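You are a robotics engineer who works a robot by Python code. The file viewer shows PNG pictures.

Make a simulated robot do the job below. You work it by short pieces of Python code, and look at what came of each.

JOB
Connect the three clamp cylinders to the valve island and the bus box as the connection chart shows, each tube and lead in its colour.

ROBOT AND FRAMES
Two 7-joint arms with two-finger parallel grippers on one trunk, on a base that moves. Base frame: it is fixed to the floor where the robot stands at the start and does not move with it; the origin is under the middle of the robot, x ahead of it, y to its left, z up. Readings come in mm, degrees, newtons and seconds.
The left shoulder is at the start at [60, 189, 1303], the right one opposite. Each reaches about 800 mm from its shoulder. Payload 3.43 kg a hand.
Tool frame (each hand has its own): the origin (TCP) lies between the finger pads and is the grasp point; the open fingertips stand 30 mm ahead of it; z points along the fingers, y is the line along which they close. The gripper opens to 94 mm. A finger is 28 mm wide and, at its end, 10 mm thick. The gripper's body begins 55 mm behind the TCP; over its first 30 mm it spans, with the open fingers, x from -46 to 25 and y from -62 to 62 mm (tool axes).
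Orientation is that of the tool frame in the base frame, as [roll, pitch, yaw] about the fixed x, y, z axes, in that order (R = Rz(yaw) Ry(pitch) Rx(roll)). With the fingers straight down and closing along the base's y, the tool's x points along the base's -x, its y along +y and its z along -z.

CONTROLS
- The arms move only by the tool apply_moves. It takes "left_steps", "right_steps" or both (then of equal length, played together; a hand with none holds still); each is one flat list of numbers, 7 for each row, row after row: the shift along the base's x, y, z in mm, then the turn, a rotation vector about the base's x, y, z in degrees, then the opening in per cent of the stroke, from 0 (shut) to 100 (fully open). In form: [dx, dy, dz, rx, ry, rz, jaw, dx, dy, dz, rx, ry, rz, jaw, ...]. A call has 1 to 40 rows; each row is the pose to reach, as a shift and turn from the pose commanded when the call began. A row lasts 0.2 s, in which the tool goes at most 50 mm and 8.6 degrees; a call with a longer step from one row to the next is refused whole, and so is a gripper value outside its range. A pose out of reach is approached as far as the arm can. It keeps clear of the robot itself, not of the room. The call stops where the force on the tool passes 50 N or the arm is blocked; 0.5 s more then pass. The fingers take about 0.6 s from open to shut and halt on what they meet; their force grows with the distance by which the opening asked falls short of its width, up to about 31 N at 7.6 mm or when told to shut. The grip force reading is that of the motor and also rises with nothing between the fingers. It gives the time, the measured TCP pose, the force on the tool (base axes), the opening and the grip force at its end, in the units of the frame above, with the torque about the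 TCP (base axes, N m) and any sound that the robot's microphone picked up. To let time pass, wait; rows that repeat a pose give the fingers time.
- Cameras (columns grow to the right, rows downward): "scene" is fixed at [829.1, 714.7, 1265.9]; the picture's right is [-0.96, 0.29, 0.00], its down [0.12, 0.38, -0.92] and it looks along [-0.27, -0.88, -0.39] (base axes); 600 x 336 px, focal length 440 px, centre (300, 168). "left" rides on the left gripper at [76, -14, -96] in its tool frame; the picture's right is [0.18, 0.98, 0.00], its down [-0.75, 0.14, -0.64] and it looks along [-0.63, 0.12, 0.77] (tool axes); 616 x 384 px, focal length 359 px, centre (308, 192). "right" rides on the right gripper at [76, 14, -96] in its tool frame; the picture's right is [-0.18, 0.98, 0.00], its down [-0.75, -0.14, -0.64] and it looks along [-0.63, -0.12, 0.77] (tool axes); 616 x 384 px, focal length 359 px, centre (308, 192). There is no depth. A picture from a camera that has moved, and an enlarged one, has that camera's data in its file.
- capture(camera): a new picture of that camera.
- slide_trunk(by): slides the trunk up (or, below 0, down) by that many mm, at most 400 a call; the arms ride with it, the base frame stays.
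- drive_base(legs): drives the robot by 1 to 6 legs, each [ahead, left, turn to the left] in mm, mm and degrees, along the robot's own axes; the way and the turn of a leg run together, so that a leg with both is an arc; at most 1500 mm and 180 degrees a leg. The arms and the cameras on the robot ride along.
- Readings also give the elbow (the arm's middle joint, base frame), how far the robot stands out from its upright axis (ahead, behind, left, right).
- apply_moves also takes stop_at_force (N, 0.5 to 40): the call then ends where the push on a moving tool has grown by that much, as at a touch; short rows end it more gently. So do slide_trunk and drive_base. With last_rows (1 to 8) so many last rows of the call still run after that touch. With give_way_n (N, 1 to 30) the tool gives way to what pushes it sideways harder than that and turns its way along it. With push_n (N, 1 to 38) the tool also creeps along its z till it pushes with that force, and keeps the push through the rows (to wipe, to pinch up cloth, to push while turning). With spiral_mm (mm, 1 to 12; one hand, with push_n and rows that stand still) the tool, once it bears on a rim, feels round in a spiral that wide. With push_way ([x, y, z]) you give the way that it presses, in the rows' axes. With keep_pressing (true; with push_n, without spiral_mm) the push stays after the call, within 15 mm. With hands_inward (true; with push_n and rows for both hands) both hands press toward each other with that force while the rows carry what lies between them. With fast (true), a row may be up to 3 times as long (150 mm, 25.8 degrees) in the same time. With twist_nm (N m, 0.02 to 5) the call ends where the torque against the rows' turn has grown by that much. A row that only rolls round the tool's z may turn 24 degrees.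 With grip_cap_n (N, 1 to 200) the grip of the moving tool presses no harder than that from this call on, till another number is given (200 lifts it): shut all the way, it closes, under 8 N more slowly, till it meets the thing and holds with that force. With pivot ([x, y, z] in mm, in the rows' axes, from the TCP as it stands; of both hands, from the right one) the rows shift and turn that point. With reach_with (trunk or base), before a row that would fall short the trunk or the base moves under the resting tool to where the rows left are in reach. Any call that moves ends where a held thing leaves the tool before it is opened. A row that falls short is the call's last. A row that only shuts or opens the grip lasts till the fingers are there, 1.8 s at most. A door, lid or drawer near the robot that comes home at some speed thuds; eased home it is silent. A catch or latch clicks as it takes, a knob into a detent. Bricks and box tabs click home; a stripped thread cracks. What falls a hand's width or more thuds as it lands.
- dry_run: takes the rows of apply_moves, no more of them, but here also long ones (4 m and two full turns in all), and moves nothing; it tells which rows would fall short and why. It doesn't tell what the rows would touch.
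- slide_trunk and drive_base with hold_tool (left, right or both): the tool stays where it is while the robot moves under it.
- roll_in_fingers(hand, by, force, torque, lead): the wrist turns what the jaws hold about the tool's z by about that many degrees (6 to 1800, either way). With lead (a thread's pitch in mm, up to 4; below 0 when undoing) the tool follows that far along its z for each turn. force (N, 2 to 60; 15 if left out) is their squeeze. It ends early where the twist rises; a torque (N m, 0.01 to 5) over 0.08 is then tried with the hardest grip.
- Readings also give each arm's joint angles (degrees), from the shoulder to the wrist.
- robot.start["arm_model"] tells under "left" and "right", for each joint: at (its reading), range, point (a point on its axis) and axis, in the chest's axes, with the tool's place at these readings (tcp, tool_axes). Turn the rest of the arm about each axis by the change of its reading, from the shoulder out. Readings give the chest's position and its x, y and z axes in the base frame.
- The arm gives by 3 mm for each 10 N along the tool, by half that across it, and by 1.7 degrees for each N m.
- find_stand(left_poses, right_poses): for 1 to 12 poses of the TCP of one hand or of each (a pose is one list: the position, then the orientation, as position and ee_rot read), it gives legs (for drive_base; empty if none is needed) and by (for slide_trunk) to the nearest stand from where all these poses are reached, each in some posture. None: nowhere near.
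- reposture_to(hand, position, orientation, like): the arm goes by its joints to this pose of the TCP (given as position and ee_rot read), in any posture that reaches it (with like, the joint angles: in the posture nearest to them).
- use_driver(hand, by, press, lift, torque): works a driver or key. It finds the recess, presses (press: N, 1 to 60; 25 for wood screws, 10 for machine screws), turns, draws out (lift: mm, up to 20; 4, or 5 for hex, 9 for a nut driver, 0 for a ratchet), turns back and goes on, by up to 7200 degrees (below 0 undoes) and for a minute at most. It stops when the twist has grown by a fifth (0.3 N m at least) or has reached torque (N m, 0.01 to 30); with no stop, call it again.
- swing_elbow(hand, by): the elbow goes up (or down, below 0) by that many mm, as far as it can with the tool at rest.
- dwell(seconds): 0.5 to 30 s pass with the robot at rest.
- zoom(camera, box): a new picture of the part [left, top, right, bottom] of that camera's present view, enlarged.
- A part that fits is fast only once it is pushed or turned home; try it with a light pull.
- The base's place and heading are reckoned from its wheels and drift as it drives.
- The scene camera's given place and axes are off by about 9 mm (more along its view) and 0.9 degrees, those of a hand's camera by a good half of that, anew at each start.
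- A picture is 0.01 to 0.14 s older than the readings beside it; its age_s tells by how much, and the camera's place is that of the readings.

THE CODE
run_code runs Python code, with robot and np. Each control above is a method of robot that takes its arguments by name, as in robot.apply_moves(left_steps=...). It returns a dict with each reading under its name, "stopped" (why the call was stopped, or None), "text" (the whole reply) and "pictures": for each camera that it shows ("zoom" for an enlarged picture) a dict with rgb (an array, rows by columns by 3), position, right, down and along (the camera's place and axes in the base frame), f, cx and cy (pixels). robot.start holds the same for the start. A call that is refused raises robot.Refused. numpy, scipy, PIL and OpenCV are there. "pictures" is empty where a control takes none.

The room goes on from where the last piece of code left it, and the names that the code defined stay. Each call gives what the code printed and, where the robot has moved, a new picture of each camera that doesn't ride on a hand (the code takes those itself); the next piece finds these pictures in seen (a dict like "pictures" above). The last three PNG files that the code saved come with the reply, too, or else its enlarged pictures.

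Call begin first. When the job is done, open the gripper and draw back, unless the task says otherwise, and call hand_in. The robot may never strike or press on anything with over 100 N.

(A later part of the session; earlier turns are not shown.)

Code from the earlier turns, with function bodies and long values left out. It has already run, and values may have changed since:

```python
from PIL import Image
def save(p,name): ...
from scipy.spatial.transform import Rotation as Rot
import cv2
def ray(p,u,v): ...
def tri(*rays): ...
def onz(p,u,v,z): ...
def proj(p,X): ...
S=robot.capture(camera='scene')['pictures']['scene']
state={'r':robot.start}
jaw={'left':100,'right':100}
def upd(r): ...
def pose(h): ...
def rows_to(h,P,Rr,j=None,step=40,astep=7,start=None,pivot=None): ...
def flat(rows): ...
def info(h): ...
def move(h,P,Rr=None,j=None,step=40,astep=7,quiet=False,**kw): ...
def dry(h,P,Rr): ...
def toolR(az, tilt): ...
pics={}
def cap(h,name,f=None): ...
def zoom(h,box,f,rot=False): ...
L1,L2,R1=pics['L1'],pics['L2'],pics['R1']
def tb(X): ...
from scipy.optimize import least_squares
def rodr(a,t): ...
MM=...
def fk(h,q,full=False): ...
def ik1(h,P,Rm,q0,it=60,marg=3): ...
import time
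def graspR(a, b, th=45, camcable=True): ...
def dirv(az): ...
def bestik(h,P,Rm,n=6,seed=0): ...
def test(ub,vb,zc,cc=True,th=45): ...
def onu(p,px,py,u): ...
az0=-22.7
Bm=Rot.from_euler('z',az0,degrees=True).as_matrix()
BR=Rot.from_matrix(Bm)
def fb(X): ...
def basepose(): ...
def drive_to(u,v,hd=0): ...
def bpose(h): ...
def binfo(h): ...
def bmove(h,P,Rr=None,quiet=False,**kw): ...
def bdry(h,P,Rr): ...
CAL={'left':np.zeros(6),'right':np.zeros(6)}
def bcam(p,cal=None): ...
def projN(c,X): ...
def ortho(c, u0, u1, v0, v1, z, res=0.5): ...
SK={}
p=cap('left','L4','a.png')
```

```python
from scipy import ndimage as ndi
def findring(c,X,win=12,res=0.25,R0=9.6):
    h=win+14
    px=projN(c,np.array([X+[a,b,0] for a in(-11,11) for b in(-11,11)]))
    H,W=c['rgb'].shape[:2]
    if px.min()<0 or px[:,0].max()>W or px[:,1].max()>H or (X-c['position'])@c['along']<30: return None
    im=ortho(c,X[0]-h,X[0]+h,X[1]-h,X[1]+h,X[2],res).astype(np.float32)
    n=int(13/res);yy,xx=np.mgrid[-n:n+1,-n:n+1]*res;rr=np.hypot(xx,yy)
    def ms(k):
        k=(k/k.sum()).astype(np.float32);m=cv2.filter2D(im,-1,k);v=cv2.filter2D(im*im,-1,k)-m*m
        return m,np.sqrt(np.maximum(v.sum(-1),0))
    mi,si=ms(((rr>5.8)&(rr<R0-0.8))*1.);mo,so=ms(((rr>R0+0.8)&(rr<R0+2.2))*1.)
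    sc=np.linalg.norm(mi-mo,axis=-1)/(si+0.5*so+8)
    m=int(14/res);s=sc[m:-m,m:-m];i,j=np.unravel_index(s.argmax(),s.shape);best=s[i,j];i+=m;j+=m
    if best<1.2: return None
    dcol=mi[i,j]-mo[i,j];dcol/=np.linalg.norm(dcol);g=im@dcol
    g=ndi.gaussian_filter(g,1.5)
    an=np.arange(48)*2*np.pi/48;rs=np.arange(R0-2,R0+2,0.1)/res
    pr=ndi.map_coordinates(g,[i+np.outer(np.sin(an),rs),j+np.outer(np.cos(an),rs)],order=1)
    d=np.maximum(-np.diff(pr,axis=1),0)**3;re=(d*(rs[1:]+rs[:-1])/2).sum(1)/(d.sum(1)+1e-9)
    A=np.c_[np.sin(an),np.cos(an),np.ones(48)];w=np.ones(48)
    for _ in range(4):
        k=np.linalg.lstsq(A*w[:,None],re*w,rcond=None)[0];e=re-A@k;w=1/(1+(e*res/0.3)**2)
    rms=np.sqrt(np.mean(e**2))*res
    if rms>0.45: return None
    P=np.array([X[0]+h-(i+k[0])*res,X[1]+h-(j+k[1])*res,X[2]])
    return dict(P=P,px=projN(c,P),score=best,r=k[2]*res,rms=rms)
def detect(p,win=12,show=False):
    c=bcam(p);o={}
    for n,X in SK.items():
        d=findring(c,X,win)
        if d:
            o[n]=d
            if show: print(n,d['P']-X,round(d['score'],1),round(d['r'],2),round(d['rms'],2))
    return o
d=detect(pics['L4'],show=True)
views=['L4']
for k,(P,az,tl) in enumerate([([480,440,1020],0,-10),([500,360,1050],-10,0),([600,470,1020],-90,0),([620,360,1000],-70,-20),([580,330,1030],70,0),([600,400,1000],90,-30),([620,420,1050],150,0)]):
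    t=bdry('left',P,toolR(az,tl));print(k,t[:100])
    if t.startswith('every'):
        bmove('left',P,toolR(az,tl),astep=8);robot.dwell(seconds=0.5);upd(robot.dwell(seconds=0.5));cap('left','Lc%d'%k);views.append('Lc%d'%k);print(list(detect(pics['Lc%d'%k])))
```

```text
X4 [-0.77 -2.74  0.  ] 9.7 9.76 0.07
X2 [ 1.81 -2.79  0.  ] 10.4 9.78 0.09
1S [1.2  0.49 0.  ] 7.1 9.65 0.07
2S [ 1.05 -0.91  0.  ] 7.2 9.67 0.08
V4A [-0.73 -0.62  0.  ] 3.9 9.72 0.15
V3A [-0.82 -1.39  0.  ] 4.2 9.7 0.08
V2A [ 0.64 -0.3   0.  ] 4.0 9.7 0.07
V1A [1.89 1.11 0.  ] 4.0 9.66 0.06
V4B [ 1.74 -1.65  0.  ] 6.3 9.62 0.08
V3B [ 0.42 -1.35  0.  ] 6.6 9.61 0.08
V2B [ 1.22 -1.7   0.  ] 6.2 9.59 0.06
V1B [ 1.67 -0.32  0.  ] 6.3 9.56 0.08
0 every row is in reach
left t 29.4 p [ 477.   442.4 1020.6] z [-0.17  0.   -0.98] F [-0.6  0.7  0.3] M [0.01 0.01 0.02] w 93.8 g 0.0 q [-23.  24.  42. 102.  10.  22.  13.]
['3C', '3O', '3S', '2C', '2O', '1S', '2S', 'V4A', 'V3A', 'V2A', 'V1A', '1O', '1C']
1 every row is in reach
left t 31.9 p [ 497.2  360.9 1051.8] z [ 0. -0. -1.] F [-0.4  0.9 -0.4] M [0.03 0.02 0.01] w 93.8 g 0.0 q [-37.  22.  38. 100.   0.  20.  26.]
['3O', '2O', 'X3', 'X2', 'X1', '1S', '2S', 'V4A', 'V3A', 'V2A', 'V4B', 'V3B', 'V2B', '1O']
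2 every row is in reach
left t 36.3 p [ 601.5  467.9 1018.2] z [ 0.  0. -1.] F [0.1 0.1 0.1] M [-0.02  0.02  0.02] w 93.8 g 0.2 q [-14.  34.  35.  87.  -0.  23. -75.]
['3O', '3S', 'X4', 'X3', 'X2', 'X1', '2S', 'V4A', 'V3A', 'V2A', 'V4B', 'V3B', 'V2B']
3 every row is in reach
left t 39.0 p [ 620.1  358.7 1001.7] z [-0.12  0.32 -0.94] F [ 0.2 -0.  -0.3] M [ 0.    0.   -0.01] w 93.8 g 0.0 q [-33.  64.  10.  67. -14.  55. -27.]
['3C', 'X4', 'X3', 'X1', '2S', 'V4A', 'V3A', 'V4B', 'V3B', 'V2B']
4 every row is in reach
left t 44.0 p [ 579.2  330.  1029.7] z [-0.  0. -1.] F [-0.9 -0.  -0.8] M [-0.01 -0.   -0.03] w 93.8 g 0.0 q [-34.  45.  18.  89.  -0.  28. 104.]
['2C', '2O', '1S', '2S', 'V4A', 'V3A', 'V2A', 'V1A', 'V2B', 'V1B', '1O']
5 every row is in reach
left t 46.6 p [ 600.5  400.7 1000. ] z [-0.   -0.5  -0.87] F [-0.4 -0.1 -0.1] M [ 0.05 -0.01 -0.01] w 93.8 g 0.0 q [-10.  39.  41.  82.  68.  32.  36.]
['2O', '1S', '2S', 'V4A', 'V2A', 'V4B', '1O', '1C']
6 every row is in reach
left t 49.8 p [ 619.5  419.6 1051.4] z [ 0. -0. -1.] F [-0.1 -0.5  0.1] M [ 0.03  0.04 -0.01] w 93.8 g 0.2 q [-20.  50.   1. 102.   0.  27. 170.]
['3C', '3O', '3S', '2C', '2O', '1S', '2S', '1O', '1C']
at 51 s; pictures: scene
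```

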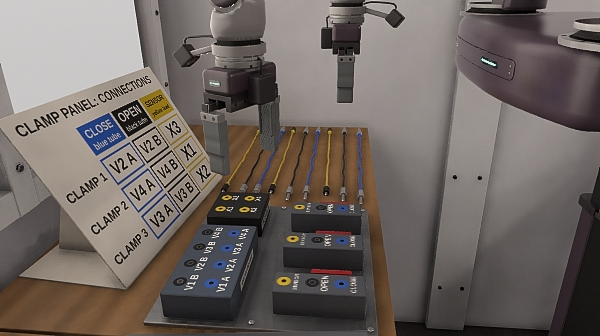

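```python
bmove('left',[520,640,1080],toolR(90,0),astep=8)
for k,(P,az,tl) in enumerate([([480,300,1020],0,-10),([580,330,1030],0,-15),([600,300,1020],90,0),([620,360,1000],70,-25),([580,420,1030],-70,0),([560,360,1000],-90,-30),([620,340,1050],-140,0),([520,340,1000],-140,-35)]):
    t=bdry('right',P,toolR(az,tl));print(k,t[:100])
    if t.startswith('every'):
        bmove('right',P,toolR(az,tl),astep=8);upd(robot.dwell(seconds=0.5));cap('right','Rc%d'%k);views.append('Rc%d'%k);print(list(detect(pics['Rc%d'%k])))
obs=[(v,n,d['px']) for v in views for n,d in detect(pics[v]).items()]
names=sorted(SK)
def res(x):
    cal={'left':x[:6],'right':x[6:12]};X=x[12:].reshape(-1,3);cs={v:bcam(pics[v],cal[pics[v]['hand']]) for v in views}
    return np.concatenate([projN(cs[v],X[names.index(n)])-px for v,n,px in obs]+[x[:12]*0.02])
x0=np.r_[np.zeros(12),np.array([SK[n] for n in names]).ravel()]
s=least_squares(res,x0,loss='soft_l1');print(s.x[:12],np.sqrt(np.mean(s.fun**2)),np.sqrt(np.mean(res(x0)**2)))
for n,X in zip(names,s.x[12:].reshape(-1,3)):print(n,X)
e=s.fun[:-12].reshape(-1,2)
for v in views:
    m=np.array([o[0]==v for o in obs]);print(v,e[m].mean(0),e[m].std(0))
```

```text
left t 53.3 p [ 519.9  641.1 1079.1] z [ 0. -0. -1.] F [ 0.3 -0.5  0.3] M [-0.01  0.05  0.  ] w 93.8 g 0.1 q [ 14.  31.  10. 127.   1.  12.  74.]
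0 every row is in reach
right t 54.9 p [ 479.4  300.4 1016.8] z [-0.17 -0.   -0.98] F [0.1 0.9 0.4] M [ 0.01  0.03 -0.02] w 94.0 g 0.1 q [-21.  28.  37. 105.  11.  18.  10.]
['3C', '3O', '3S', '2C', 'X4', '1S']
1 every row is in reach
right t 56.5 p [ 579.7  329.  1031.8] z [-0.26 -0.01 -0.97] F [-0.2  0.  -0.8] M [0. 0. 0.] w 94.0 g 0.1 q [-19.  44.  24.  83.   7.  43.  13.]
['3O', '3S', 'X4', 'X3', 'X2', 'X1', '1S', '2S', 'V4A', 'V1A', 'V4B']
2 every row is in reach
right t 59.8 p [ 599.9  299.4 1020.6] z [-0. -0. -1.] F [0.6 0.1 0.3] M [-0.    0.01  0.01] w 94.0 g 0.0 q [-17.  37.  30.  90.  -0.  22. -73.]
['X3', 'X1', '1S', '2S', 'V4A', 'V3A', 'V2A', 'V1A', 'V3B', 'V2B', 'V1B', '1O']
3 every row is in reach
right t 61.6 p [ 616.7  359.9 1001.1] z [-0.14 -0.38 -0.92] F [-0.8 -1.1 -1.1] M [-0.02 -0.05  0.04] w 94.0 g 0.1 q [-30.  62.  14.  69. -18.  55. -27.]
['2C', 'X3', 'X2', 'X1', 'V4A', 'V3A', 'V4B', 'V3B', '1C']
4 every row is in reach
right t 66.7 p [ 578.2  419.7 1031.2] z [-0. -0. -1.] F [-0.9 -0.   0.5] M [0.01 0.   0.02] w 94.0 g 0.0 q [-33.  47.  14.  92.   0.  26. 103.]
['3O', '3S', '2C', '2O', 'X3', 'X2', 'X1', '2S', 'V4A', 'V3A', 'V3B']
5 every row is in reach
right t 68.8 p [ 558.5  360.3 1000.2] z [ 0.01  0.5  -0.87] F [-1.1  0.2  0.3] M [-0.03 -0.    0.01] w 94.0 g 0.2 q [-12.  32.  49.  85.  80.  30.  25.]
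['3O', '2C', '2O', '2S', 'V3A', 'V4B', 'V3B']
6 every row is in reach
right t 71.4 p [ 622.9  339.6 1048.5] z [-0.01 -0.   -1.  ] F [ 0.1  0.2 -0.2] M [-0.03 -0.01 -0.02] w 94.0 g 0.1 q [-21.  54.  -3. 103.   0.  27. 161.]
['3C', '3O', '3S', '2O', 'X4', '2S', '1O', '1C']
7 every row is in reach
right t 73.4 p [ 548.6  342.1 1012.2] z [ 0.34  0.28 -0.9 ] F [ 0.7 -0.7  0.2] M [ 0.01 -0.01  0.02] w 94.0 g 0.0 q [-20.  -6.  94.  71. 117.   9.  45.]
['3C', '3O', '3S', '2C', '2O', 'X4', 'X3', '2S', '1O', '1C']
[ 2.56 -4.58  4.94 -0.15 -0.19 -0.22 -1.2   5.69  3.69 -0.14 -0.31 -0.49] 0.6655483767161354 6.5038091430987
1C [481.53 493.47 869.38]
1O [521.5  492.79 869.51]
1S [561.28 491.86 870.05]
2C [480.44 383.26 869.43]
2O [520.58 382.58 869.48]
2S [560.67 382.18 869.57]
3C [479.42 273.13 869.18]
3O [519.52 272.96 869.9 ]
3S [559.4  272.64 869.89]
V1A [661.33 503.76 870.08]
V1B [705.9  502.29 871.38]
V2A [661.32 460.27 869.64]
V2B [706.35 459.54 869.62]
V3A [661.05 416.17 869.72]
V3B [705.83 415.72 870.12]
V4A [660.61 372.3  869.59]
V4B [705.62 372.05 869.62]
X1 [704.89 288.97 869.59]
X2 [704.51 242.63 869.92]
X3 [659.8  289.46 869.56]
X4 [659.46 243.55 869.61]
L4 [1.51 0.09] [0.72 0.2 ]
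Lc0 [-0.38  0.41] [0.31 0.23]
Lc1 [ 0.56 -0.14] [0.41 0.19]
Lc2 [-0.66  0.4 ] [0.45 0.26]
Lc3 [-0.46 -0.16] [0.7  0.31]
Lc4 [0.24 0.3 ] [0.12 0.39]
Lc5 [ 0.18 -0.57] [0.43 0.44]
Lc6 [-1.02 -0.94] [0.23 0.23]
Rc0 [-1.9   0.25] [0.54 0.18]
Rc1 [-0.13  0.52] [0.22 0.32]
Rc2 [-0.33 -0.12] [0.21 0.19]
Rc3 [ 0.62 -0.46] [0.26 0.27]
Rc4 [ 0.35 -0.65] [0.26 0.32]
Rc5 [-0.19  0.37] [0.17 0.31]
Rc6 [-0.35  0.26] [0.23 0.19]
Rc7 [ 0.66 -0.  ] [0.32 0.23]
at 74 s; pictures: scene
```

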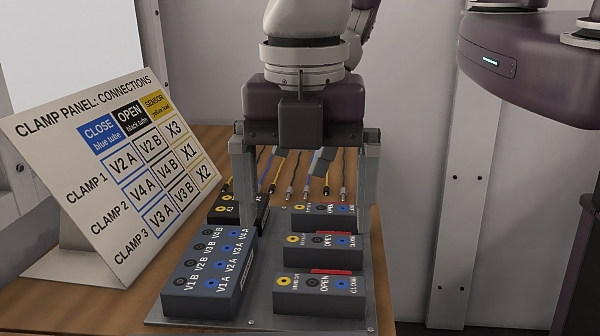

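```python
print(state['r']['text'][:600]);binfo('right')
CAL['left']=s.x[:6].copy();CAL['right']=s.x[6:12].copy()
for n,X in zip(names,s.x[12:].reshape(-1,3)):SK[n]=X.copy()
obs=[(v,n,d['px']) for v in views if v!='L4' for n,d in detect(pics[v],4).items()]
def res2(x,fs=1):
    cal={'left':x[:6],'right':x[6:12]};X=np.c_[x[17:].reshape(-1,2),np.full(len(names),x[12])]
    cs={v:bcam(pics[v],cal[pics[v]['hand']]) for v in views};o=[]
    for v,n,px in obs:
        q=projN(cs[v],X[names.index(n)])-[308,192];i=13 if pics[v]['hand']=='left' else 15
        q=q*(1+fs*(x[i]+x[i+1]*(q@q)/359**2))+[308,192];o.append(q-px)
    return np.concatenate(o+[x[:12]*0.02,x[13:17]*.1])
x0=np.r_[CAL['left'],CAL['right'],869.7,0,0,0,0,np.array([SK[n][:2] for n in names]).ravel()]
for fs in (1,0):
    s2=least_squares(res2,x0,loss='soft_l1',args=(fs,));print(s2.x[:13],s2.x[13:17]*100,np.sqrt(np.mean(s2.fun**2)))
CAL['left']=s2.x[:6].copy();CAL['right']=s2.x[6:12].copy();ZS=s2.x[12]
for n,X in zip(names,s2.x[17:].reshape(-1,2)):SK[n]=np.r_[X,ZS]
SK0={n:X.copy() for n,X in SK.items()}
print({n:np.round(X[:2],1).tolist() for n,X in SK.items()})
```

```text
time: 73.9
left_position: [726.2, 392.3, 1080.0]
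left_ee_rot: [-179.9, -0.2, -112.8]
left_contact_force: [0.5, 0.5, -0.3]
left_mean force: [-0.01, 0.12, -0.02]
left_moment: [0.0, -0.02, 0.01]
left_gripper_width: 93.8
left_grip_force: 0.1
left_joint angles: [14.3, 33.7, 5.8, 129.1, 1.5, 11.4, 74.3]
left_elbow: [638.9, 405.6, 1540.8]
right_position: [634.3, 103.3, 1013.0]
right_ee_rot: [179.9, -26.0, 17.1]
right_contact_force: [0.2, 0.0, 0.1]
right_mean force: [0.0, -0.43, 0.08]
right_moment: [-0.02, 0.05, 0.0]
right_gripper_width: 94.0
right_grip_force: 0.1
right_joint angles: [-20.4, -5.9, 94.
right t 73.9 p [ 545.3  340.1 1013. ] z [ 0.34  0.28 -0.9 ] F [0.2 0.1 0.1] M [-0.04  0.04  0.  ] w 94.0 g 0.1 q [-20.  -6.  94.  71. 117.   9.  45.]
[  4.73  -5.31   1.98  -0.15  -0.16  -0.29  -2.37   5.39   4.23  -0.13  -0.21  -0.59 869.58] [ 0.84  0.79 -0.66  0.25] 0.5960404928420537
[  2.94  -4.94   4.19  -0.16  -0.17  -0.28  -1.15   5.72   3.34  -0.11  -0.29  -0.55 869.65] [-0. -0.  0.  0.] 0.6011062167258937
{'3C': [479.4, 272.9], '3O': [519.5, 272.5], '3S': [559.5, 272.3], '2C': [480.3, 383.1], '2O': [520.5, 382.5], 'X4': [659.6, 243.6], 'X3': [659.9, 289.5], 'X2': [704.8, 242.7], 'X1': [705.1, 289.0], '1S': [561.2, 492.4], '2S': [560.6, 382.2], 'V4A': [660.7, 372.4], 'V3A': [661.2, 416.4], 'V2A': [661.5, 460.6], 'V1A': [661.5, 504.6], 'V4B': [705.8, 372.3], 'V3B': [706.1, 416.1], 'V2B': [706.4, 460.0], 'V1B': [706.7, 504.2], '1O': [521.2, 493.1], '1C': [481.3, 493.5]}
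at 74 s; pictures: none, as the robot has not moved
```

```python
def Q(h): return np.array(state['r'][h+'_joint angles'],float)
def chest():
    r=state['r'];return tb(r['chest position']),Bm.T@np.array(r['chest axes']).T
def bfk(h,q):
    C,A=chest();p,Rm=fk(h,q);return C+A@p,Rot.from_matrix(A@Rm)
def bik(h,P,Rr,q0,it=80):
    C,A=chest();return ik1(h,A.T@(np.array(P,float)-C),A.T@Rr.as_matrix(),q0,it)
def repose(h,P,Rr,like):
    r=upd(robot.reposture_to(hand=h,position=[float(x) for x in fb(P)],orientation=[float(x) for x in (BR*Rr).as_euler('xyz',degrees=True)],like=[float(x) for x in like]))
    binfo(h);return r
bmove('right',[520,300,1080],bpose('right')[1])
q,e=bik('right',[400,100,1080],toolR(90,0),[20,10,30,120,0,15,-110]);print(q,e)
t=time.time();repose('right',[400,100,1080],toolR(90,0),q);print(time.time()-t)
cap('right','Ru1','a.png')
bmove('right',[350,20,950],toolR(70,-10))
cap('right','Ru2','b.png');
```

```text
right t 75.1 p [ 520.8  298.2 1080.9] z [ 0.34  0.28 -0.9 ] F [ 0.6  0.2 -0.4] M [ 0.02 -0.   -0.01] w 94.0 g 0.1 q [-13. -12.  74. 102. 121.  13.  34.]
[  26.89    7.11   40.11  131.68    1.55    1.13 -118.6 ] 0.22534470731211678
right t 78.6 p [ 399.4  100.  1080. ] z [-0.  0. -1.] F [ 0.1  0.7 -0.4] M [-0.01  0.02  0.02] w 94.0 g 0.2 q [  27.    4.   48.  127.   -3.    1. -114.]
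2.08125638961792
right t 80.2 p [349.9  18.2 950.4] z [-0.06 -0.16 -0.98] F [0.  0.8 0.6] M [-0.01 -0.02  0.05] w 94.0 g 0.1 q [  45.   34.   57.  108.   22.  -24. -135.]
at 80 s; pictures: scene, a.png, b.png
```

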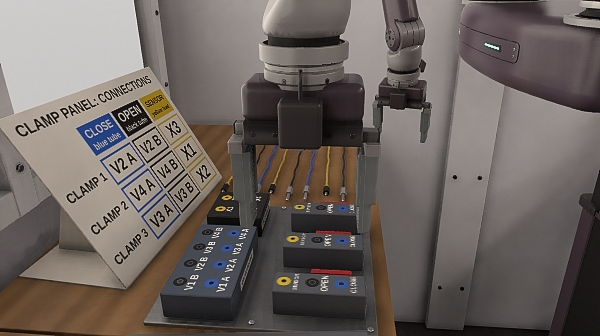

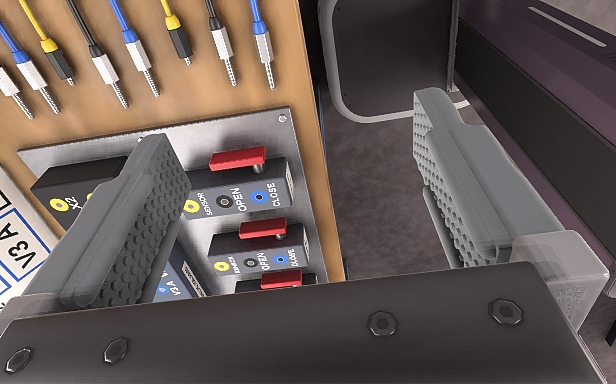

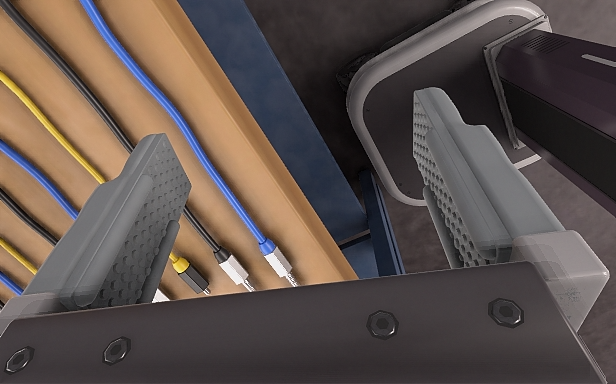

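```python
def line_uz(obs):
    A=[];b=[]
    for p,px in obs:
        o,d=ray(bcam(p),*px);n=np.array([d[2],-d[0]]);n/=np.linalg.norm(n);A.append(n);b.append(n@o[[0,2]])
    return np.linalg.lstsq(np.array(A),np.array(b),rcond=None)[0]
print('shelf',line_uz([(pics['Ru2'],(366,228)),(pics['Ru2'],(235,0)),(pics['L0'],(172,0)),(pics['L0'],(385,88))]))
print('table edge',line_uz([(pics['Ru2'],(150,0)),(pics['Ru2'],(358,278)),(pics['L0'],(130,0)),(pics['L0'],(418,180)),(pics['Ru1'],(297,0)),(pics['Ru1'],(345,280))]))
for z in (150,200,250):print(onz(bcam(pics['Ru2']),348,100,z),onz(bcam(pics['Ru1']),323,50,z))
print('tip1',tri(ray(bcam(pics['Ru1']),273,89),ray(bcam(pics['Ru2']),295,285)))
print('body1',tri(ray(bcam(pics['Ru1']),261,33),ray(bcam(pics['Ru2']),271,252)))
print('body3',tri(ray(bcam(pics['Ru1']),175,29),ray(bcam(pics['Ru2']),185,268)))
Image.fromarray(ortho(bcam(pics['Ru1']),390,720,20,260,826,0.5)).save('a.png')
```

```text
shelf [336.91 889.6 ]
table edge [404.92 788.87]
[377.48 235.13 150.  ] [394.29 370.77 150.  ]
[373.8  220.47 200.  ] [393.59 353.85 200.  ]
[370.12 205.81 250.  ] [392.88 336.93 250.  ]
tip1 (array([445.26, 173.12, 815.01]), [3.9498823506085508, 3.94988235060845])
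body1 (array([437.43, 115.83, 830.66]), [0.48098962304385684, 0.4809896230437477])
body3 (array([515.11,  99.37, 825.39]), [0.16208403197983856, 0.16208403197972704])
at 80 s; pictures: a.png
```

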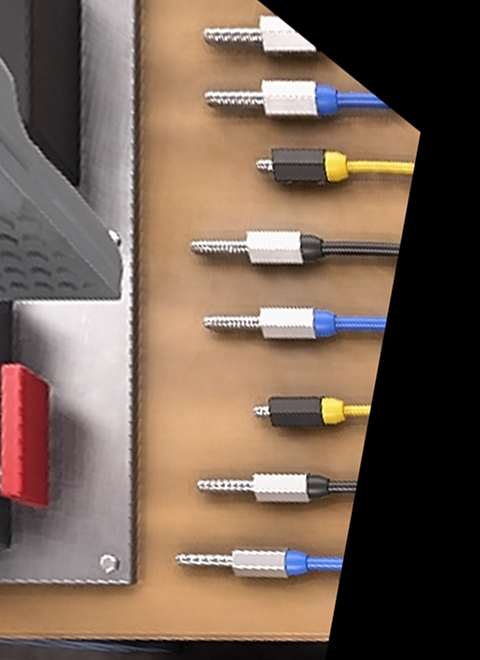

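```python
def pickR(h,th): return toolR(-90 if h=='left' else 90,-th)
def solve(h,P,Rr,C,q0): return ik1(h,np.array(P,float)-np.array(C,float),Rr.as_matrix(),q0,120)
for th in (45,40):
  for u in (440,600,670,705,745):
    P=np.array([u,100,826])-pickR('left',th).as_matrix()[:,2]*25
    for br,q0 in (('pos',[0,60,20,60,-60,45,-50]),('neg',[0,60,20,60,120,-50,130])):
        best=[]
        for vb in (-350,-300,-250,-200,-150,-100,-50):
            for zc in (1150,1200,1250,1300):
                q,e=solve('left',P,pickR('left',th),[165,vb,zc],q0)
                m=np.minimum(q-MM['left']['rng'][:,0],MM['left']['rng'][:,1]-q).min()
                if (q[5]>0)==(br=='pos'): best.append((e if e>0.5 else -m,vb,zc,np.round(q)))
        best.sort(key=lambda x:x[0]);print(th,u,br,best[0] if best else None)
```

```text
45 440 pos (np.float64(-14.3951899621254), -100, 1300, array([-35.,  66.,  51.,  71., -63.,  41.,  11.]))
45 440 neg (np.float64(-3.405778725127874), -50, 1250, array([-43.,  40.,  89.,  38., 141., -54., 169.]))
45 600 pos (np.float64(-11.752502044042586), -350, 1300, array([ 15.,  77.,  36.,  53., -90.,  43., -21.]))
45 600 neg (np.float64(-16.602123879740446), -350, 1150, array([ 14.,  46.,  40.,  77.,  93., -43., 155.]))
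45 670 pos (np.float64(-9.236627994718319), -350, 1250, array([ 12.,  78.,  25.,  50., -75.,  46., -38.]))
45 670 neg (np.float64(-32.76785698167049), -350, 1300, array([ 12.,  91.,  19.,  41., 107., -46., 139.]))
45 705 pos (np.float64(-6.421805998019451), -350, 1200, array([ 11.,  75.,  20.,  50., -68.,  49., -48.]))
45 705 neg (np.float64(-41.04285756733805), -350, 1150, array([ 11.,  66.,  21.,  57., 113., -49., 131.]))
45 745 pos (np.float64(1.3258916287199476), -350, 1150, array([ 11.,  87., -12.,  63., -62.,  52., -56.]))
45 745 neg (np.float64(-40.32581597993676), -300, 1150, array([  5.,  74.,  14.,  48., 122., -56., 125.]))
40 440 pos (np.float64(-19.307882017235904), -100, 1300, array([-33.,  62.,  55.,  73., -68.,  36.,  14.]))
40 440 neg (np.float64(-3.3238532511163896), -350, 1150, array([ 27.,   6.,  87.,  80.,  71., -37., 169.]))
40 600 pos (np.float64(-16.901309893932428), -350, 1300, array([ 17.,  74.,  37.,  54., -88.,  38., -23.]))
40 600 neg (np.float64(-21.524514266704813), -350, 1150, array([ 17.,  44.,  39.,  78.,  96., -38., 150.]))
40 670 pos (np.float64(-13.701779213151276), -350, 1250, array([ 14.,  76.,  24.,  52., -71.,  41., -43.]))
40 670 neg (np.float64(-38.101275343515454), -350, 1150, array([ 14.,  57.,  27.,  66., 111., -42., 134.]))
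40 705 pos (np.float64(-10.210251432587825), -350, 1200, array([ 13.,  74.,  19.,  52., -63.,  45., -53.]))
40 705 neg (np.float64(-45.59106622312841), -350, 1150, array([ 13.,  64.,  20.,  59., 118., -45., 125.]))
40 745 pos (np.float64(-4.001530195086417), -350, 1150, array([ 12.,  75.,  11.,  47., -54.,  51., -65.]))
40 745 neg (np.float64(-37.62469101850491), -350, 1150, array([ 12.,  75.,  12.,  47., 126., -51., 115.]))
at 80 s; pictures: none, as the robot has not moved
```

```python
bmove('right',[450,100,1080],toolR(60,0))
zs=[zoom('scene',b,None) for b in ([150,180,300,264],[150,240,300,324],[260,180,410,264],[260,240,410,324])]
CAL['scene']=np.zeros(6)
for it,win in enumerate((16,5)):
    ob=[(p,n,d['px']) for p in zs for n,d in detect(p,win).items()]
    f=lambda x:np.concatenate([projN(bcam(p,x),SK[n])-px for p,n,px in ob]+[x[:3]*0.05,x[3:]*0.5])
    s3=least_squares(f,CAL['scene'],loss='soft_l1');CAL['scene']=s3.x;print(len(ob),s3.x,np.sqrt(np.mean(s3.fun**2)))
from PIL import ImageDraw
def overlay(p,pts,f,col=(255,0,0)):
    im=Image.fromarray(p['rgb']);d=ImageDraw.Draw(im)
    for q in projN(bcam(p),np.array(pts)): d.ellipse([q[0]-2,q[1]-2,q[0]+2,q[1]+2],outline=col)
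    im.save(f)
def toolpts(h,L):
    P,Rr=bpose(h);return P+Rr.apply(np.array(L,float))
bmove('left',[520,560,1040],toolR(0,0),astep=8)
z=zoom('scene',[200,0,560,336],None)
overlay(z,toolpts('left',[[0,0,0],[14,47,30],[-14,47,30],[76,-14,-96],[100,0,-96],[76,0,-130],[100,0,-130],[-46,0,-55]]),'a.png')
```

```text
right t 81.7 p [ 451.   104.1 1081. ] z [-0.   -0.01 -1.  ] F [-0.7  0.7 -0.3] M [0.01 0.   0.01] w 94.0 g 0.0 q [  20.   28.   16.  137.   42.   -1. -122.]
0 [0. 0. 0. 0. 0. 0.] 0.0
0 [0. 0. 0. 0. 0. 0.] 0.0
left t 84.7 p [ 519.   560.8 1040.3] z [ 0. -0. -1.] F [-0.   0.9 -0.1] M [ 0.01 -0.03 -0.02] w 93.8 g 0.1 q [ -1.  32.  27. 116.  -0.   4.   2.]
at 85 s; pictures: scene, a.png
```

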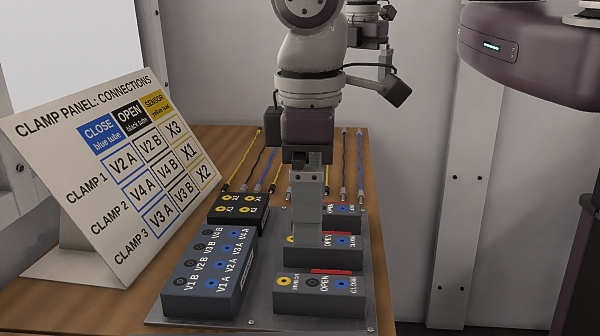

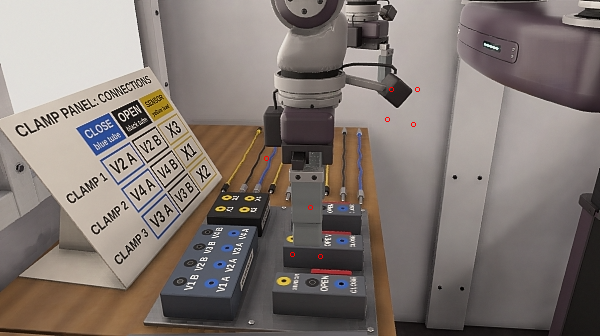

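```python
man={'1S':(284,281),'1C':(341,284),'V1A':(211,283),'V1B':(179,281),'X2':(226,198),'2C':(342,241),'3C':(343,208)}
f=lambda x:np.concatenate([projN(bcam(S,x),SK[n])-px for n,px in man.items()]+[x[:3]*0.1,x[3:]*0.5])
s3=least_squares(f,np.zeros(6));CAL['scene']=s3.x;print(s3.x,s3.fun)
for it,win in enumerate((10,5)):
    ob=[(p,n,d['px']) for p in zs for n,d in detect(p,win).items()]
    f=lambda x:np.concatenate([projN(bcam(p,x),SK[n])-px for p,n,px in ob]+[x[:3]*0.05,x[3:]*0.5])
    s3=least_squares(f,CAL['scene'],loss='soft_l1');CAL['scene']=s3.x;print(len(ob),s3.x,np.sqrt(np.mean(s3.fun**2)))
z=zoom('scene',[220,50,460,270],None)
overlay(z,toolpts('left',[[0,0,0],[14,57,30],[-14,57,30],[76,-14,-96]+CAL['left'][:3],[100,0,-96],[76,0,-130],[100,0,-130],[-46,0,-55]]),'a.png')
P,Rr=bpose('left')
def intool(h,p,px,py,y=0):
    P,Rr=bpose(h);o,d=ray(bcam(p),px,py);o=Rr.inv().apply(o-P);d=Rr.inv().apply(d);return o+d*(y-o[1])/d[1]
sc=cap('scene','S1')
for px in [(398,107),(412,90),(384,93),(398,76)]:print(intool('left',sc,*px,0))
```

```text
[  3.85  10.62 -11.04  -0.3   -0.63  -0.41] [-0.38  0.06  0.14  0.26 -0.14  0.15  0.37  0.44  0.23 -0.92  0.06 -0.24 -0.28  0.21  0.38  1.06 -1.1  -0.15 -0.31 -0.21]
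23 [  3.63  13.73 -10.04  -0.42  -0.72  -0.34] 0.25797563838794874
22 [  3.64  13.74 -10.01  -0.42  -0.72  -0.34] 0.2579137614672301
[ 88.22   0.   -99.23]
[ 100.46    0.   -116.36]
[  73.64    0.   -113.24]
[  86.01    0.   -129.97]
at 85 s; pictures: a.png
```

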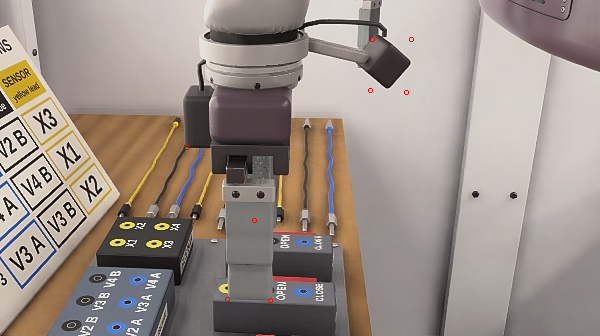

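```python
bmove('left',[520,560,1090],toolR(0,0))
q,e=bik('right',[520,230,1090],toolR(40,0),[-5,30,30,100,0,20,-40]);print(q,e)
repose('right',[520,230,1090],toolR(40,0),q)
drive_to(163,-40)
upd(robot.slide_trunk(by=-60));binfo('left');binfo('right');print(chest())
cap('left','La','a.png');cap('right','Ra','b.png');
```

```text
left t 85.6 p [ 522.5  559.6 1090.3] z [ 0. -0. -1.] F [0.6 0.1 0.7] M [-0.04 -0.02  0.  ] w 93.8 g 0.0 q [ -1.  24.  23. 120.  -0.  12.   1.]
[ -7.58  18.42  33.62 113.13   0.24  14.75 -32.81] 0.05009707752485179
right t 87.8 p [ 520.5  229.7 1088.7] z [-0.  0. -1.] F [ 0.1 -0.1 -0.2] M [-0.02 -0.03 -0.01] w 94.0 g 0.1 q [ -8.  22.  24. 120.   1.  14. -33.]
base [161.  -38.4  -0.4] [409.0, 260.0, 258.0, 262.0] [137.8, -99.2, 1314.0]
left t 91.8 p [ 525.2  138.7 1031.4] z [ 0.  0. -1.] F [-0.  -0.4  0.3] M [ 0.   -0.01 -0.02] w 93.8 g 0.1 q [ -1.  27.  15. 125.  -0.  13.   1.]
right t 91.8 p [ 519.  -189.8 1031.9] z [-0.  0. -1.] F [-0.1  0.6 -0.9] M [-0.02 -0.04  0.01] w 94.0 g 0.1 q [ -8.  22.  24. 120.   1.  15. -33.]
(array([ 164.18,  -41.89, 1254.5 ]), array([[ 1.,  0.,  0.],
       [-0.,  1.,  0.],
       [-0., -0.,  1.]]))
at 92 s; pictures: scene, a.png, b.png
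```

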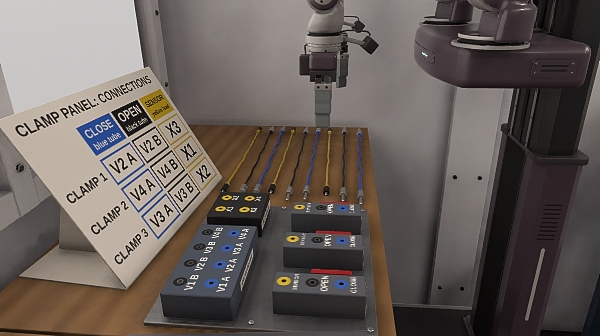

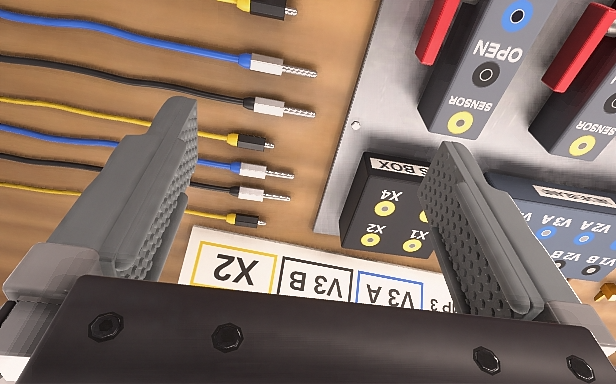

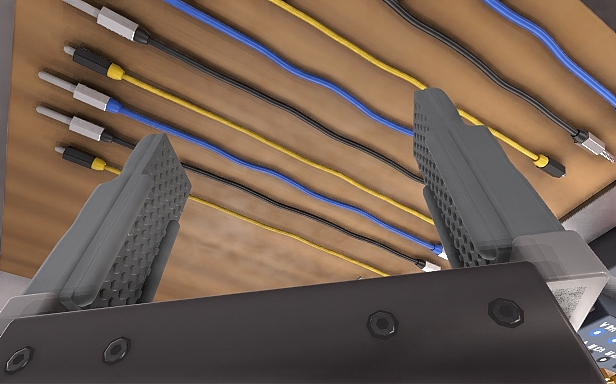

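```python
def reloc(ps,win=12,apply=True):
    A=[];B=[];nn=[]
    for p in ps:
        for n,d in detect(p,win).items(): A.append(SK0[n][:2]);B.append(d['P'][:2]);nn.append(n)
    A=np.array(A);B=np.array(B)
    if len(A)==0: print('no rings');return
    c0=np.array([600,380.])
    def T(x,A): 
        t=np.radians(x[2]);return (A-c0)@np.array([[np.cos(t),np.sin(t)],[-np.sin(t),np.cos(t)]])+c0+x[:2]
    s=least_squares(lambda x:np.r_[(T(x,A)-B).ravel(),x[2]*0.5],np.zeros(3),loss='soft_l1')
    print('reloc',nn,s.x,'rms',np.sqrt(np.mean(s.fun[:-1]**2)).round(2))
    if apply:
        for n in SK: SK[n]=np.r_[T(s.x,SK0[n][None,:2])[0],ZS]
    return s.x
reloc([pics['La']])
ZT=819.0
def pickpose(h,F,az,th=45,zt=None,m1=0.7,m2=2.0):
    # F: (u,v) of the body's front face, az: azimuth of the pin
    zt=ZT if zt is None else zt;t=np.radians(th);a=dirv(az)
    P=np.r_[F[0],F[1],0]-a*(m2+30*np.sin(t)+14*np.cos(t));P[2]=zt+m1+30*np.cos(t)+14*np.sin(t)
    return P,toolR(az+180,-th)
def jpath(h,q1,n=8,tp=(6,0,41)):
    q0=Q(h)
    for i in range(n+1):
        q=q0+(q1-q0)*i/n;P,Rr=bfk(h,q);print(np.round(q),np.round(P+Rr.apply(tp)),'z',np.round(Rr.as_matrix()[:,2],2),'pin',np.round(Rr.apply([.707,0,.707]),2))
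P,Rr=pickpose('left',(514,125),90);P=P+[0,0,50]
q,e=bik('left',P,Rr,[-20,60,30,70,-60,45,-20]);print(q,e);jpath('left',q)
```

```text
reloc ['3O', '3S', 'X4', 'X2', 'X1', '2S', 'V3A', 'V2A', 'V1B'] [ 0.12 -7.72 -0.15] rms 0.41
[-34.48  53.75  37.63  81.74 -50.18  49.26  -7.45] 0.021725335906279772
[ -1.  27.  15. 125.  -0.  13.   1.] [516. 140. 989.] z [ 0. -0. -1.] pin [-0.7   0.   -0.71]
[ -5.  30.  18. 120.  -6.  17.   0.] [507. 129. 970.] z [-0.08  0.04 -1.  ] pin [-0.75  0.17 -0.64]
[-10.  33.  21. 114. -13.  22.  -1.] [499. 122. 953.] z [-0.16  0.11 -0.98] pin [-0.75  0.34 -0.56]
[-14.  37.  24. 109. -19.  26.  -2.] [493. 119. 936.] z [-0.21  0.2  -0.96] pin [-0.71  0.51 -0.48]
[-18.  40.  27. 103. -25.  31.  -3.] [489. 120. 921.] z [-0.23  0.3  -0.93] pin [-0.63  0.67 -0.39]
[-22.  44.  29.  98. -31.  36.  -4.] [490. 123. 907.] z [-0.22  0.42 -0.88] pin [-0.51  0.81 -0.29]
[-26.  47.  32.  93. -38.  40.  -5.] [494. 125. 895.] z [-0.18  0.53 -0.83] pin [-0.36  0.91 -0.2 ]
[-30.  50.  35.  87. -44.  45.  -6.] [502. 127. 885.] z [-0.1   0.63 -0.77] pin [-0.18  0.98 -0.1 ]
[-34.  54.  38.  82. -50.  49.  -7.] [514. 125. 876.] z [ 0.    0.71 -0.71] pin [ 0.  1. -0.]
at 92 s; pictures: none, as the robot has not moved
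```

```python
def setjaw(h,j,**kw):
    jaw[h]=j;return upd(robot.apply_moves(**{h+'_steps':[0,0,0,0,0,0,j]},**kw))
def settle(h,P,Rr,tol=0.6,n=3):
    for i in range(n):
        p,R0=bpose(h)
        if np.linalg.norm(p-P)<tol and np.degrees((R0*Rr.inv()).magnitude())<0.3: break
        bmove(h,P,Rr,quiet=True)
    upd(robot.dwell(seconds=0.5));binfo(h)
def gridimg(im,u0,u1,v0,v1,res,step=10):
    im=Image.fromarray(im);d=ImageDraw.Draw(im,'RGBA')
    for u in np.arange(np.ceil(u0/step)*step,u1,step):
        y=(u1-u)/res;d.line([0,y,im.width,y],fill=(0,255,255,70));d.text((0,y),'%d'%u,fill=(255,255,255,255))
    for v in np.arange(np.ceil(v0/step)*step,v1,step):
        x=(v1-v)/res;d.line([x,0,x,im.height],fill=(0,255,255,70));d.text((x,0),'%d'%v,fill=(255,255,255,255))
    return im
def zoomat(h,X,half,f=None):
    c=bcam(cap(h,'tmp'));q=projN(c,X);w=half*c['f']/((np.array(X)-c['position'])@c['along']);H,W=c['rgb'].shape[:2]
    hh=min(w,H/2);ww=hh*W/H
    x0=np.clip(q[0]-ww,0,W-2*ww);y0=np.clip(q[1]-hh,0,H-2*hh)
    return zoom(h,[x0,y0,x0+2*ww,y0+2*hh],f)
def topview(h,F,f,z=None,half=45,res=0.2):
    z=ZT+8 if z is None else z
    p=zoomat(h,[F[0],F[1],z],half)
    b=(F[0]-30,F[0]+30,F[1]-55,F[1]+55)
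    gridimg(ortho(bcam(p),*b,z,res),*b,res).save(f);return p
setjaw('left',28)
P,Rr=pickpose('left',(514,118),90);P=P+[0,0,50]
q,e=bik('left',P,Rr,q);repose('left',P,Rr,q);settle('left',P,Rr)
cap('left','h1','a.png');p=topview('left',(514,118),'b.png')
```

```text
left t 94.1 p [512.6  85.3 900.4] z [-0.    0.71 -0.7 ] F [-0.9  0.3 -0.5] M [ 0.03 -0.02  0.  ] w 25.9 g 0.0 q [-36.  54.  34.  85. -49.  50.  -7.]
left t 96.1 p [513.4  85.5 901.2] z [ 0.    0.7  -0.71] F [-0.  -0.2 -0.1] M [-0.01  0.02  0.03] w 25.9 g 0.1 q [-35.  53.  34.  86. -50.  49.  -7.]
at 96 s; pictures: scene, a.png, b.png
```

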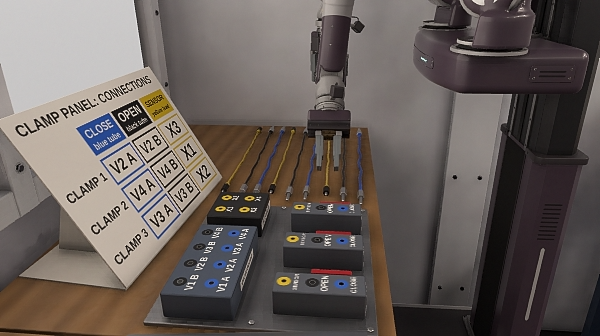

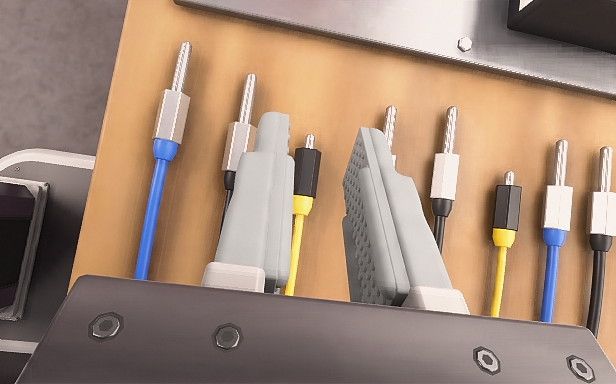

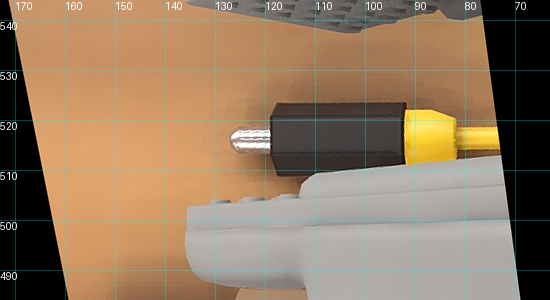

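```python
P,Rr=pickpose('left',(516.3,118.7),90)
bmove('left',P+[0,0,12],Rr,step=20);settle('left',P+[0,0,12],Rr)
r=bmove('left',P+[0,0,-6],Rr,step=1.5,stop_at_force=3)
print(r['text'][:300]);print('corner z',toolpts('left',[[-14,0,30]]))
cap('left','h2','a.png');zoom('scene',[280,140,380,210],'b.png');
```

```text
left t 97.0 p [515.8  86.2 862.7] z [ 0.    0.71 -0.7 ] F [ 0.6  0.5 -0.7] M [ 0.03 -0.01  0.01] w 25.9 g 0.0 q [-35.  61.  34.  79. -50.  49.  -6.]
left t 99.0 p [516.8  86.4 862.7] z [ 0.    0.71 -0.71] F [-0.8  0.7  0.4] M [ 0.   -0.06  0.02] w 25.9 g 0.0 q [-35.  61.  34.  79. -51.  48.  -6.]
STOPPED: stopped in row 10 (left hand): the force on the tool changed by as much as was asked; the commanded pose now lies on the row's line, as far along as the tool got
left t 101.5 p [517.2  84.2 850.4] z [ 0.    0.71 -0.7 ] F [-0.  -0.2  0.6] M [ 0.02 -0.   -0.02] w 25.9 g 0.1 q [-35.  63.  34.  77. -50.  49.  -6.]
time: 101.5
left_position: [509.6, -121.9, 850.4]
left_ee_rot: [179.7, -45.2, 67.5]
left_contact_force: [-0.1, -0.2, 0.6]
left_moment: [0.02, -0.01, -0.02]
left_gripper_width: 25.9
left_grip_force: 0.1
left_joint angles: [-35.4, 63.4, 33.7, 77.3, -50.4, 48.7, -5.7]
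left_elbow: [421.1, -204.1, 1263.5
corner z [[517.28  95.62 819.33]]
at 102 s; pictures: scene, a.png, b.png
```

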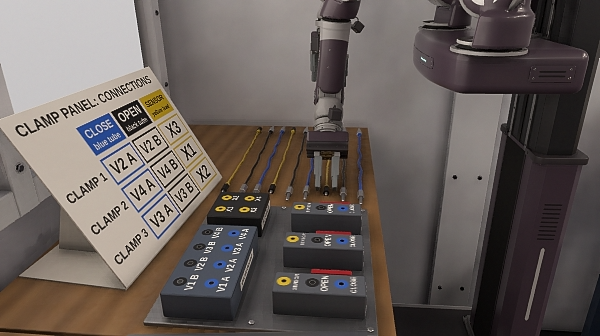

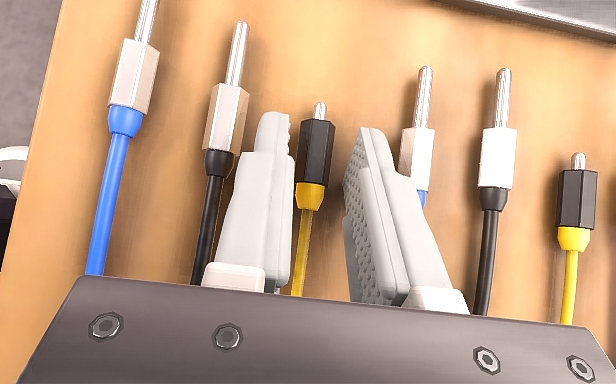

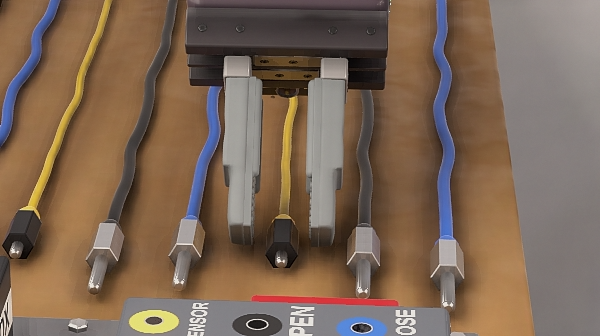

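```python
P,Rr=pickpose('left',(516.3,118.7),90,m1=0.9)
settle('left',P,Rr,n=2)
r=setjaw('left',0);binfo('left')
p=topview('left',(516,118),'a.png')
p0,R0=bpose('left')
bmove('left',p0+[0,-5,30],Rr,step=10)
cap('left','h2','b.png');zoom('scene',[280,130,380,200],'c.png');
```

```text
left t 102.9 p [515.6  85.2 850.6] z [-0.    0.7  -0.71] F [-1.6  0.2  2.3] M [-0.01  0.08  0.03] w 26.2 g 0.6 q [-35.  63.  34.  78. -51.  48.  -6.]
left t 103.5 p [516.3  85.7 850.8] z [-0.    0.7  -0.71] F [ 0.1 -1.   2. ] M [-0.   -0.02 -0.01] w 13.5 g 31.5 q [-35.  63.  34.  78. -51.  48.  -6.]
left t 104.9 p [514.3  81.7 881.6] z [-0.    0.71 -0.71] F [ 0.1 -0.1 -0.1] M [-0.03  0.03  0.  ] w 13.5 g 30.8 q [-36.  57.  34.  82. -49.  49.  -7.]
at 105 s; pictures: scene, a.png, b.png, c.png
```

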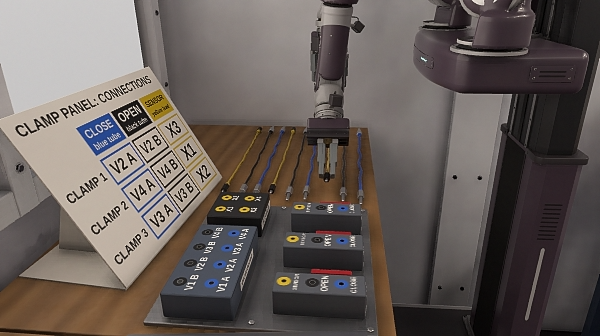

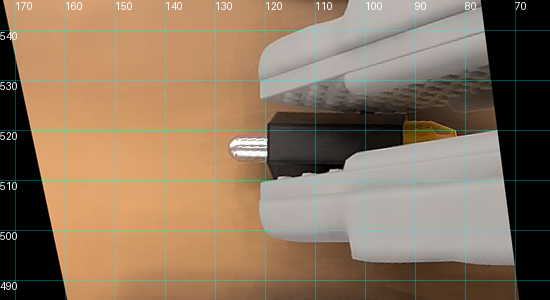

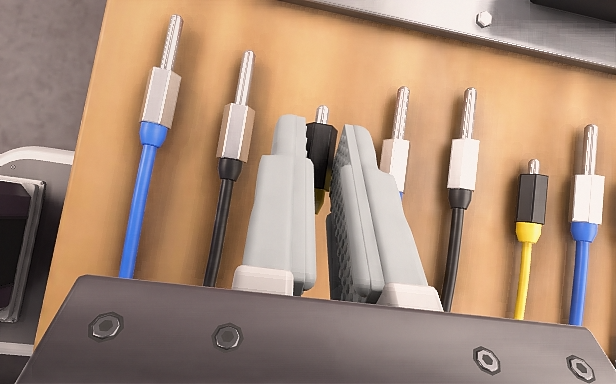

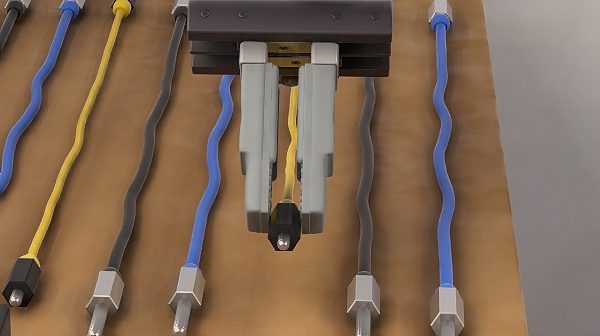

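```python
FT={'left':np.array([6.2,0,40.6]),'right':np.array([6.2,0,40.6])}
def plugpose(h,F,Rr): return np.array(F,float)-Rr.apply(FT[h])
def pivmove(h,F,Rr,step=25,astep=6,j=None,**kw):
    # the plug's face goes on a straight line
    p0,R0=bpose(h);F0=p0+R0.apply(FT[h]);F=np.array(F,float);rv=(Rr*R0.inv()).as_rotvec(degrees=True)
    n=int(max(1,np.ceil(np.linalg.norm(F-F0)/step),np.ceil(np.linalg.norm(rv)/astep)));rows=[]
    for i in range(1,n+1):
        s=i/n;Ri=Rot.from_rotvec(rv*s,degrees=True)*R0
        rows.append(list(fb(F0+(F-F0)*s-Ri.apply(FT[h])-p0))+list(fb(rv*s))+[jaw[h]])
    r=upd(robot.apply_moves(**{h+'_steps':flat(rows)},**kw));binfo(h);return r
pivmove('left',[514,105,875],toolR(-90,0))
setjaw('right',28)
P,Rr=pickpose('right',(516,-345),-90);P=P+[0,0,50]
q,e=bik('right',P,Rr,[-15,60,30,70,-60,45,-20]);print(q,e);jpath('right',q)
zoom('scene',[260,60,400,200],'a.png');
```

```text
left t 106.9 p [515.9  99.4 914.1] z [ 0.01  0.   -1.  ] F [ 1.2 -0.3 -0.6] M [0.01 0.05 0.01] w 13.4 g 30.9 q [ -9.  36.  35. 108. -62.   0. -19.]
[-12.36  44.47  48.15  88.29 -78.86  44.75   1.33] 0.013296201775150241
[ -8.  25.  15. 125.   1.  15. -33.] [ 516. -194.  991.] z [-0.  0. -1.] pin [-0.55 -0.45 -0.71]
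[ -8.  27.  19. 120.  -9.  19. -29.] [ 502. -207.  971.] z [-0.09 -0.07 -0.99] pin [-0.55 -0.55 -0.62]
[ -9.  30.  23. 116. -19.  23. -24.] [ 491. -225.  953.] z [-0.16 -0.15 -0.98] pin [-0.54 -0.65 -0.54]
[ -9.  32.  27. 111. -29.  26. -20.] [ 483. -246.  938.] z [-0.2  -0.25 -0.95] pin [-0.5  -0.74 -0.44]
[-10.  35.  31. 107. -39.  30. -16.] [ 480. -269.  923.] z [-0.22 -0.36 -0.91] pin [-0.44 -0.83 -0.34]
[-11.  37.  36. 102. -49.  34. -12.] [ 482. -292.  911.] z [-0.21 -0.46 -0.86] pin [-0.35 -0.9  -0.25]
[-11.  40.  40.  97. -59.  37.  -7.] [ 489. -313.  899.] z [-0.17 -0.56 -0.81] pin [-0.25 -0.96 -0.16]
[-12.  42.  44.  93. -69.  41.  -3.] [ 501. -332.  887.] z [-0.1  -0.65 -0.76] pin [-0.13 -0.99 -0.07]
[-12.  44.  48.  88. -79.  45.   1.] [ 516. -345.  876.] z [ 0.   -0.71 -0.71] pin [ 0. -1. -0.]
at 108 s; pictures: scene, a.png
```

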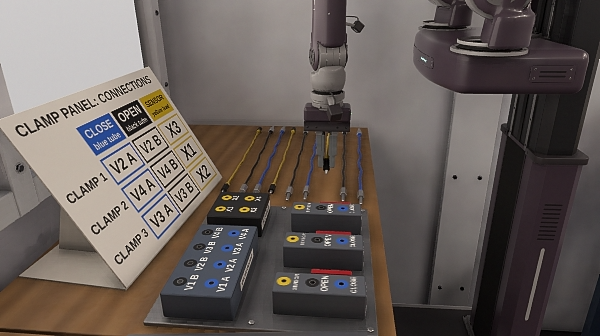

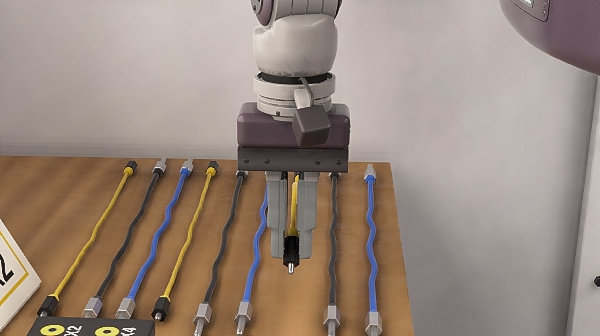

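```python
repose('right',P,Rr,q);settle('right',P,Rr)
cap('right','h1','a.png');p=topview('right',(516,-335),'b.png')
```

```text
right t 109.5 p [ 516.4 -311.4  901.5] z [ 0.   -0.71 -0.71] F [-0.3  0.3 -0.2] M [-0.   -0.04  0.06] w 26.4 g 0.0 q [-13.  48.  36.  99. -81.  44.   5.]
right t 111.7 p [ 516.3 -311.7  900.2] z [-0.01 -0.71 -0.71] F [ 0.6 -0.1  0.2] M [ 0.01  0.   -0.02] w 26.4 g 0.2 q [-12.  48.  36.  99. -80.  44.   4.]
at 112 s; pictures: scene, a.png, b.png
```

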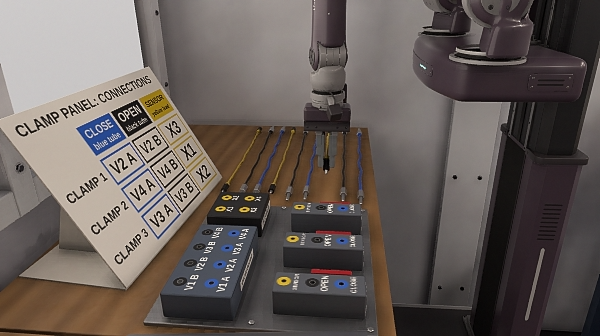

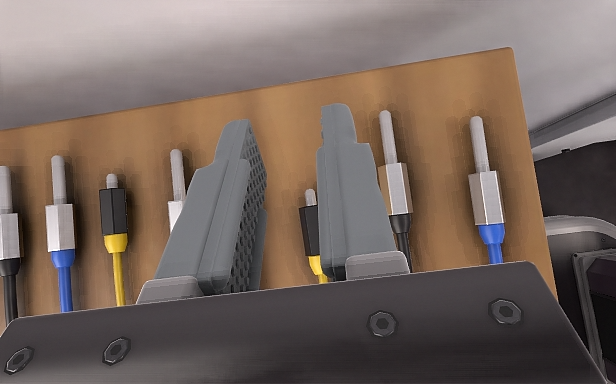

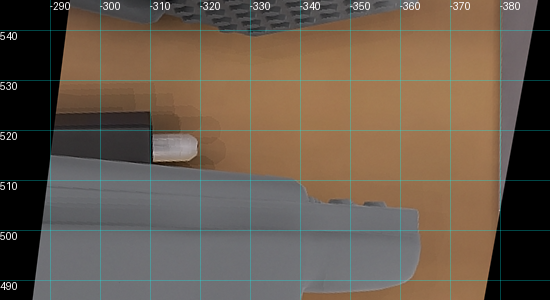

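```python
P,Rr=pickpose('right',(516.5,-310.5),-90);P=P+[0,25,45]
bmove('right',P,Rr);upd(robot.dwell(seconds=0.5))
cap('right','h1','a.png');p=topview('right',(516,-300),'b.png')
```

```text
right t 112.5 p [ 514.6 -251.3  896.4] z [ 0.01 -0.71 -0.71] F [-0.8 -0.8 -0.8] M [ 0.02 -0.01 -0.01] w 26.4 g 0.0 q [-24.  51.  33.  97. -68.  45.   2.]
at 113 s; pictures: scene, a.png, b.png
```

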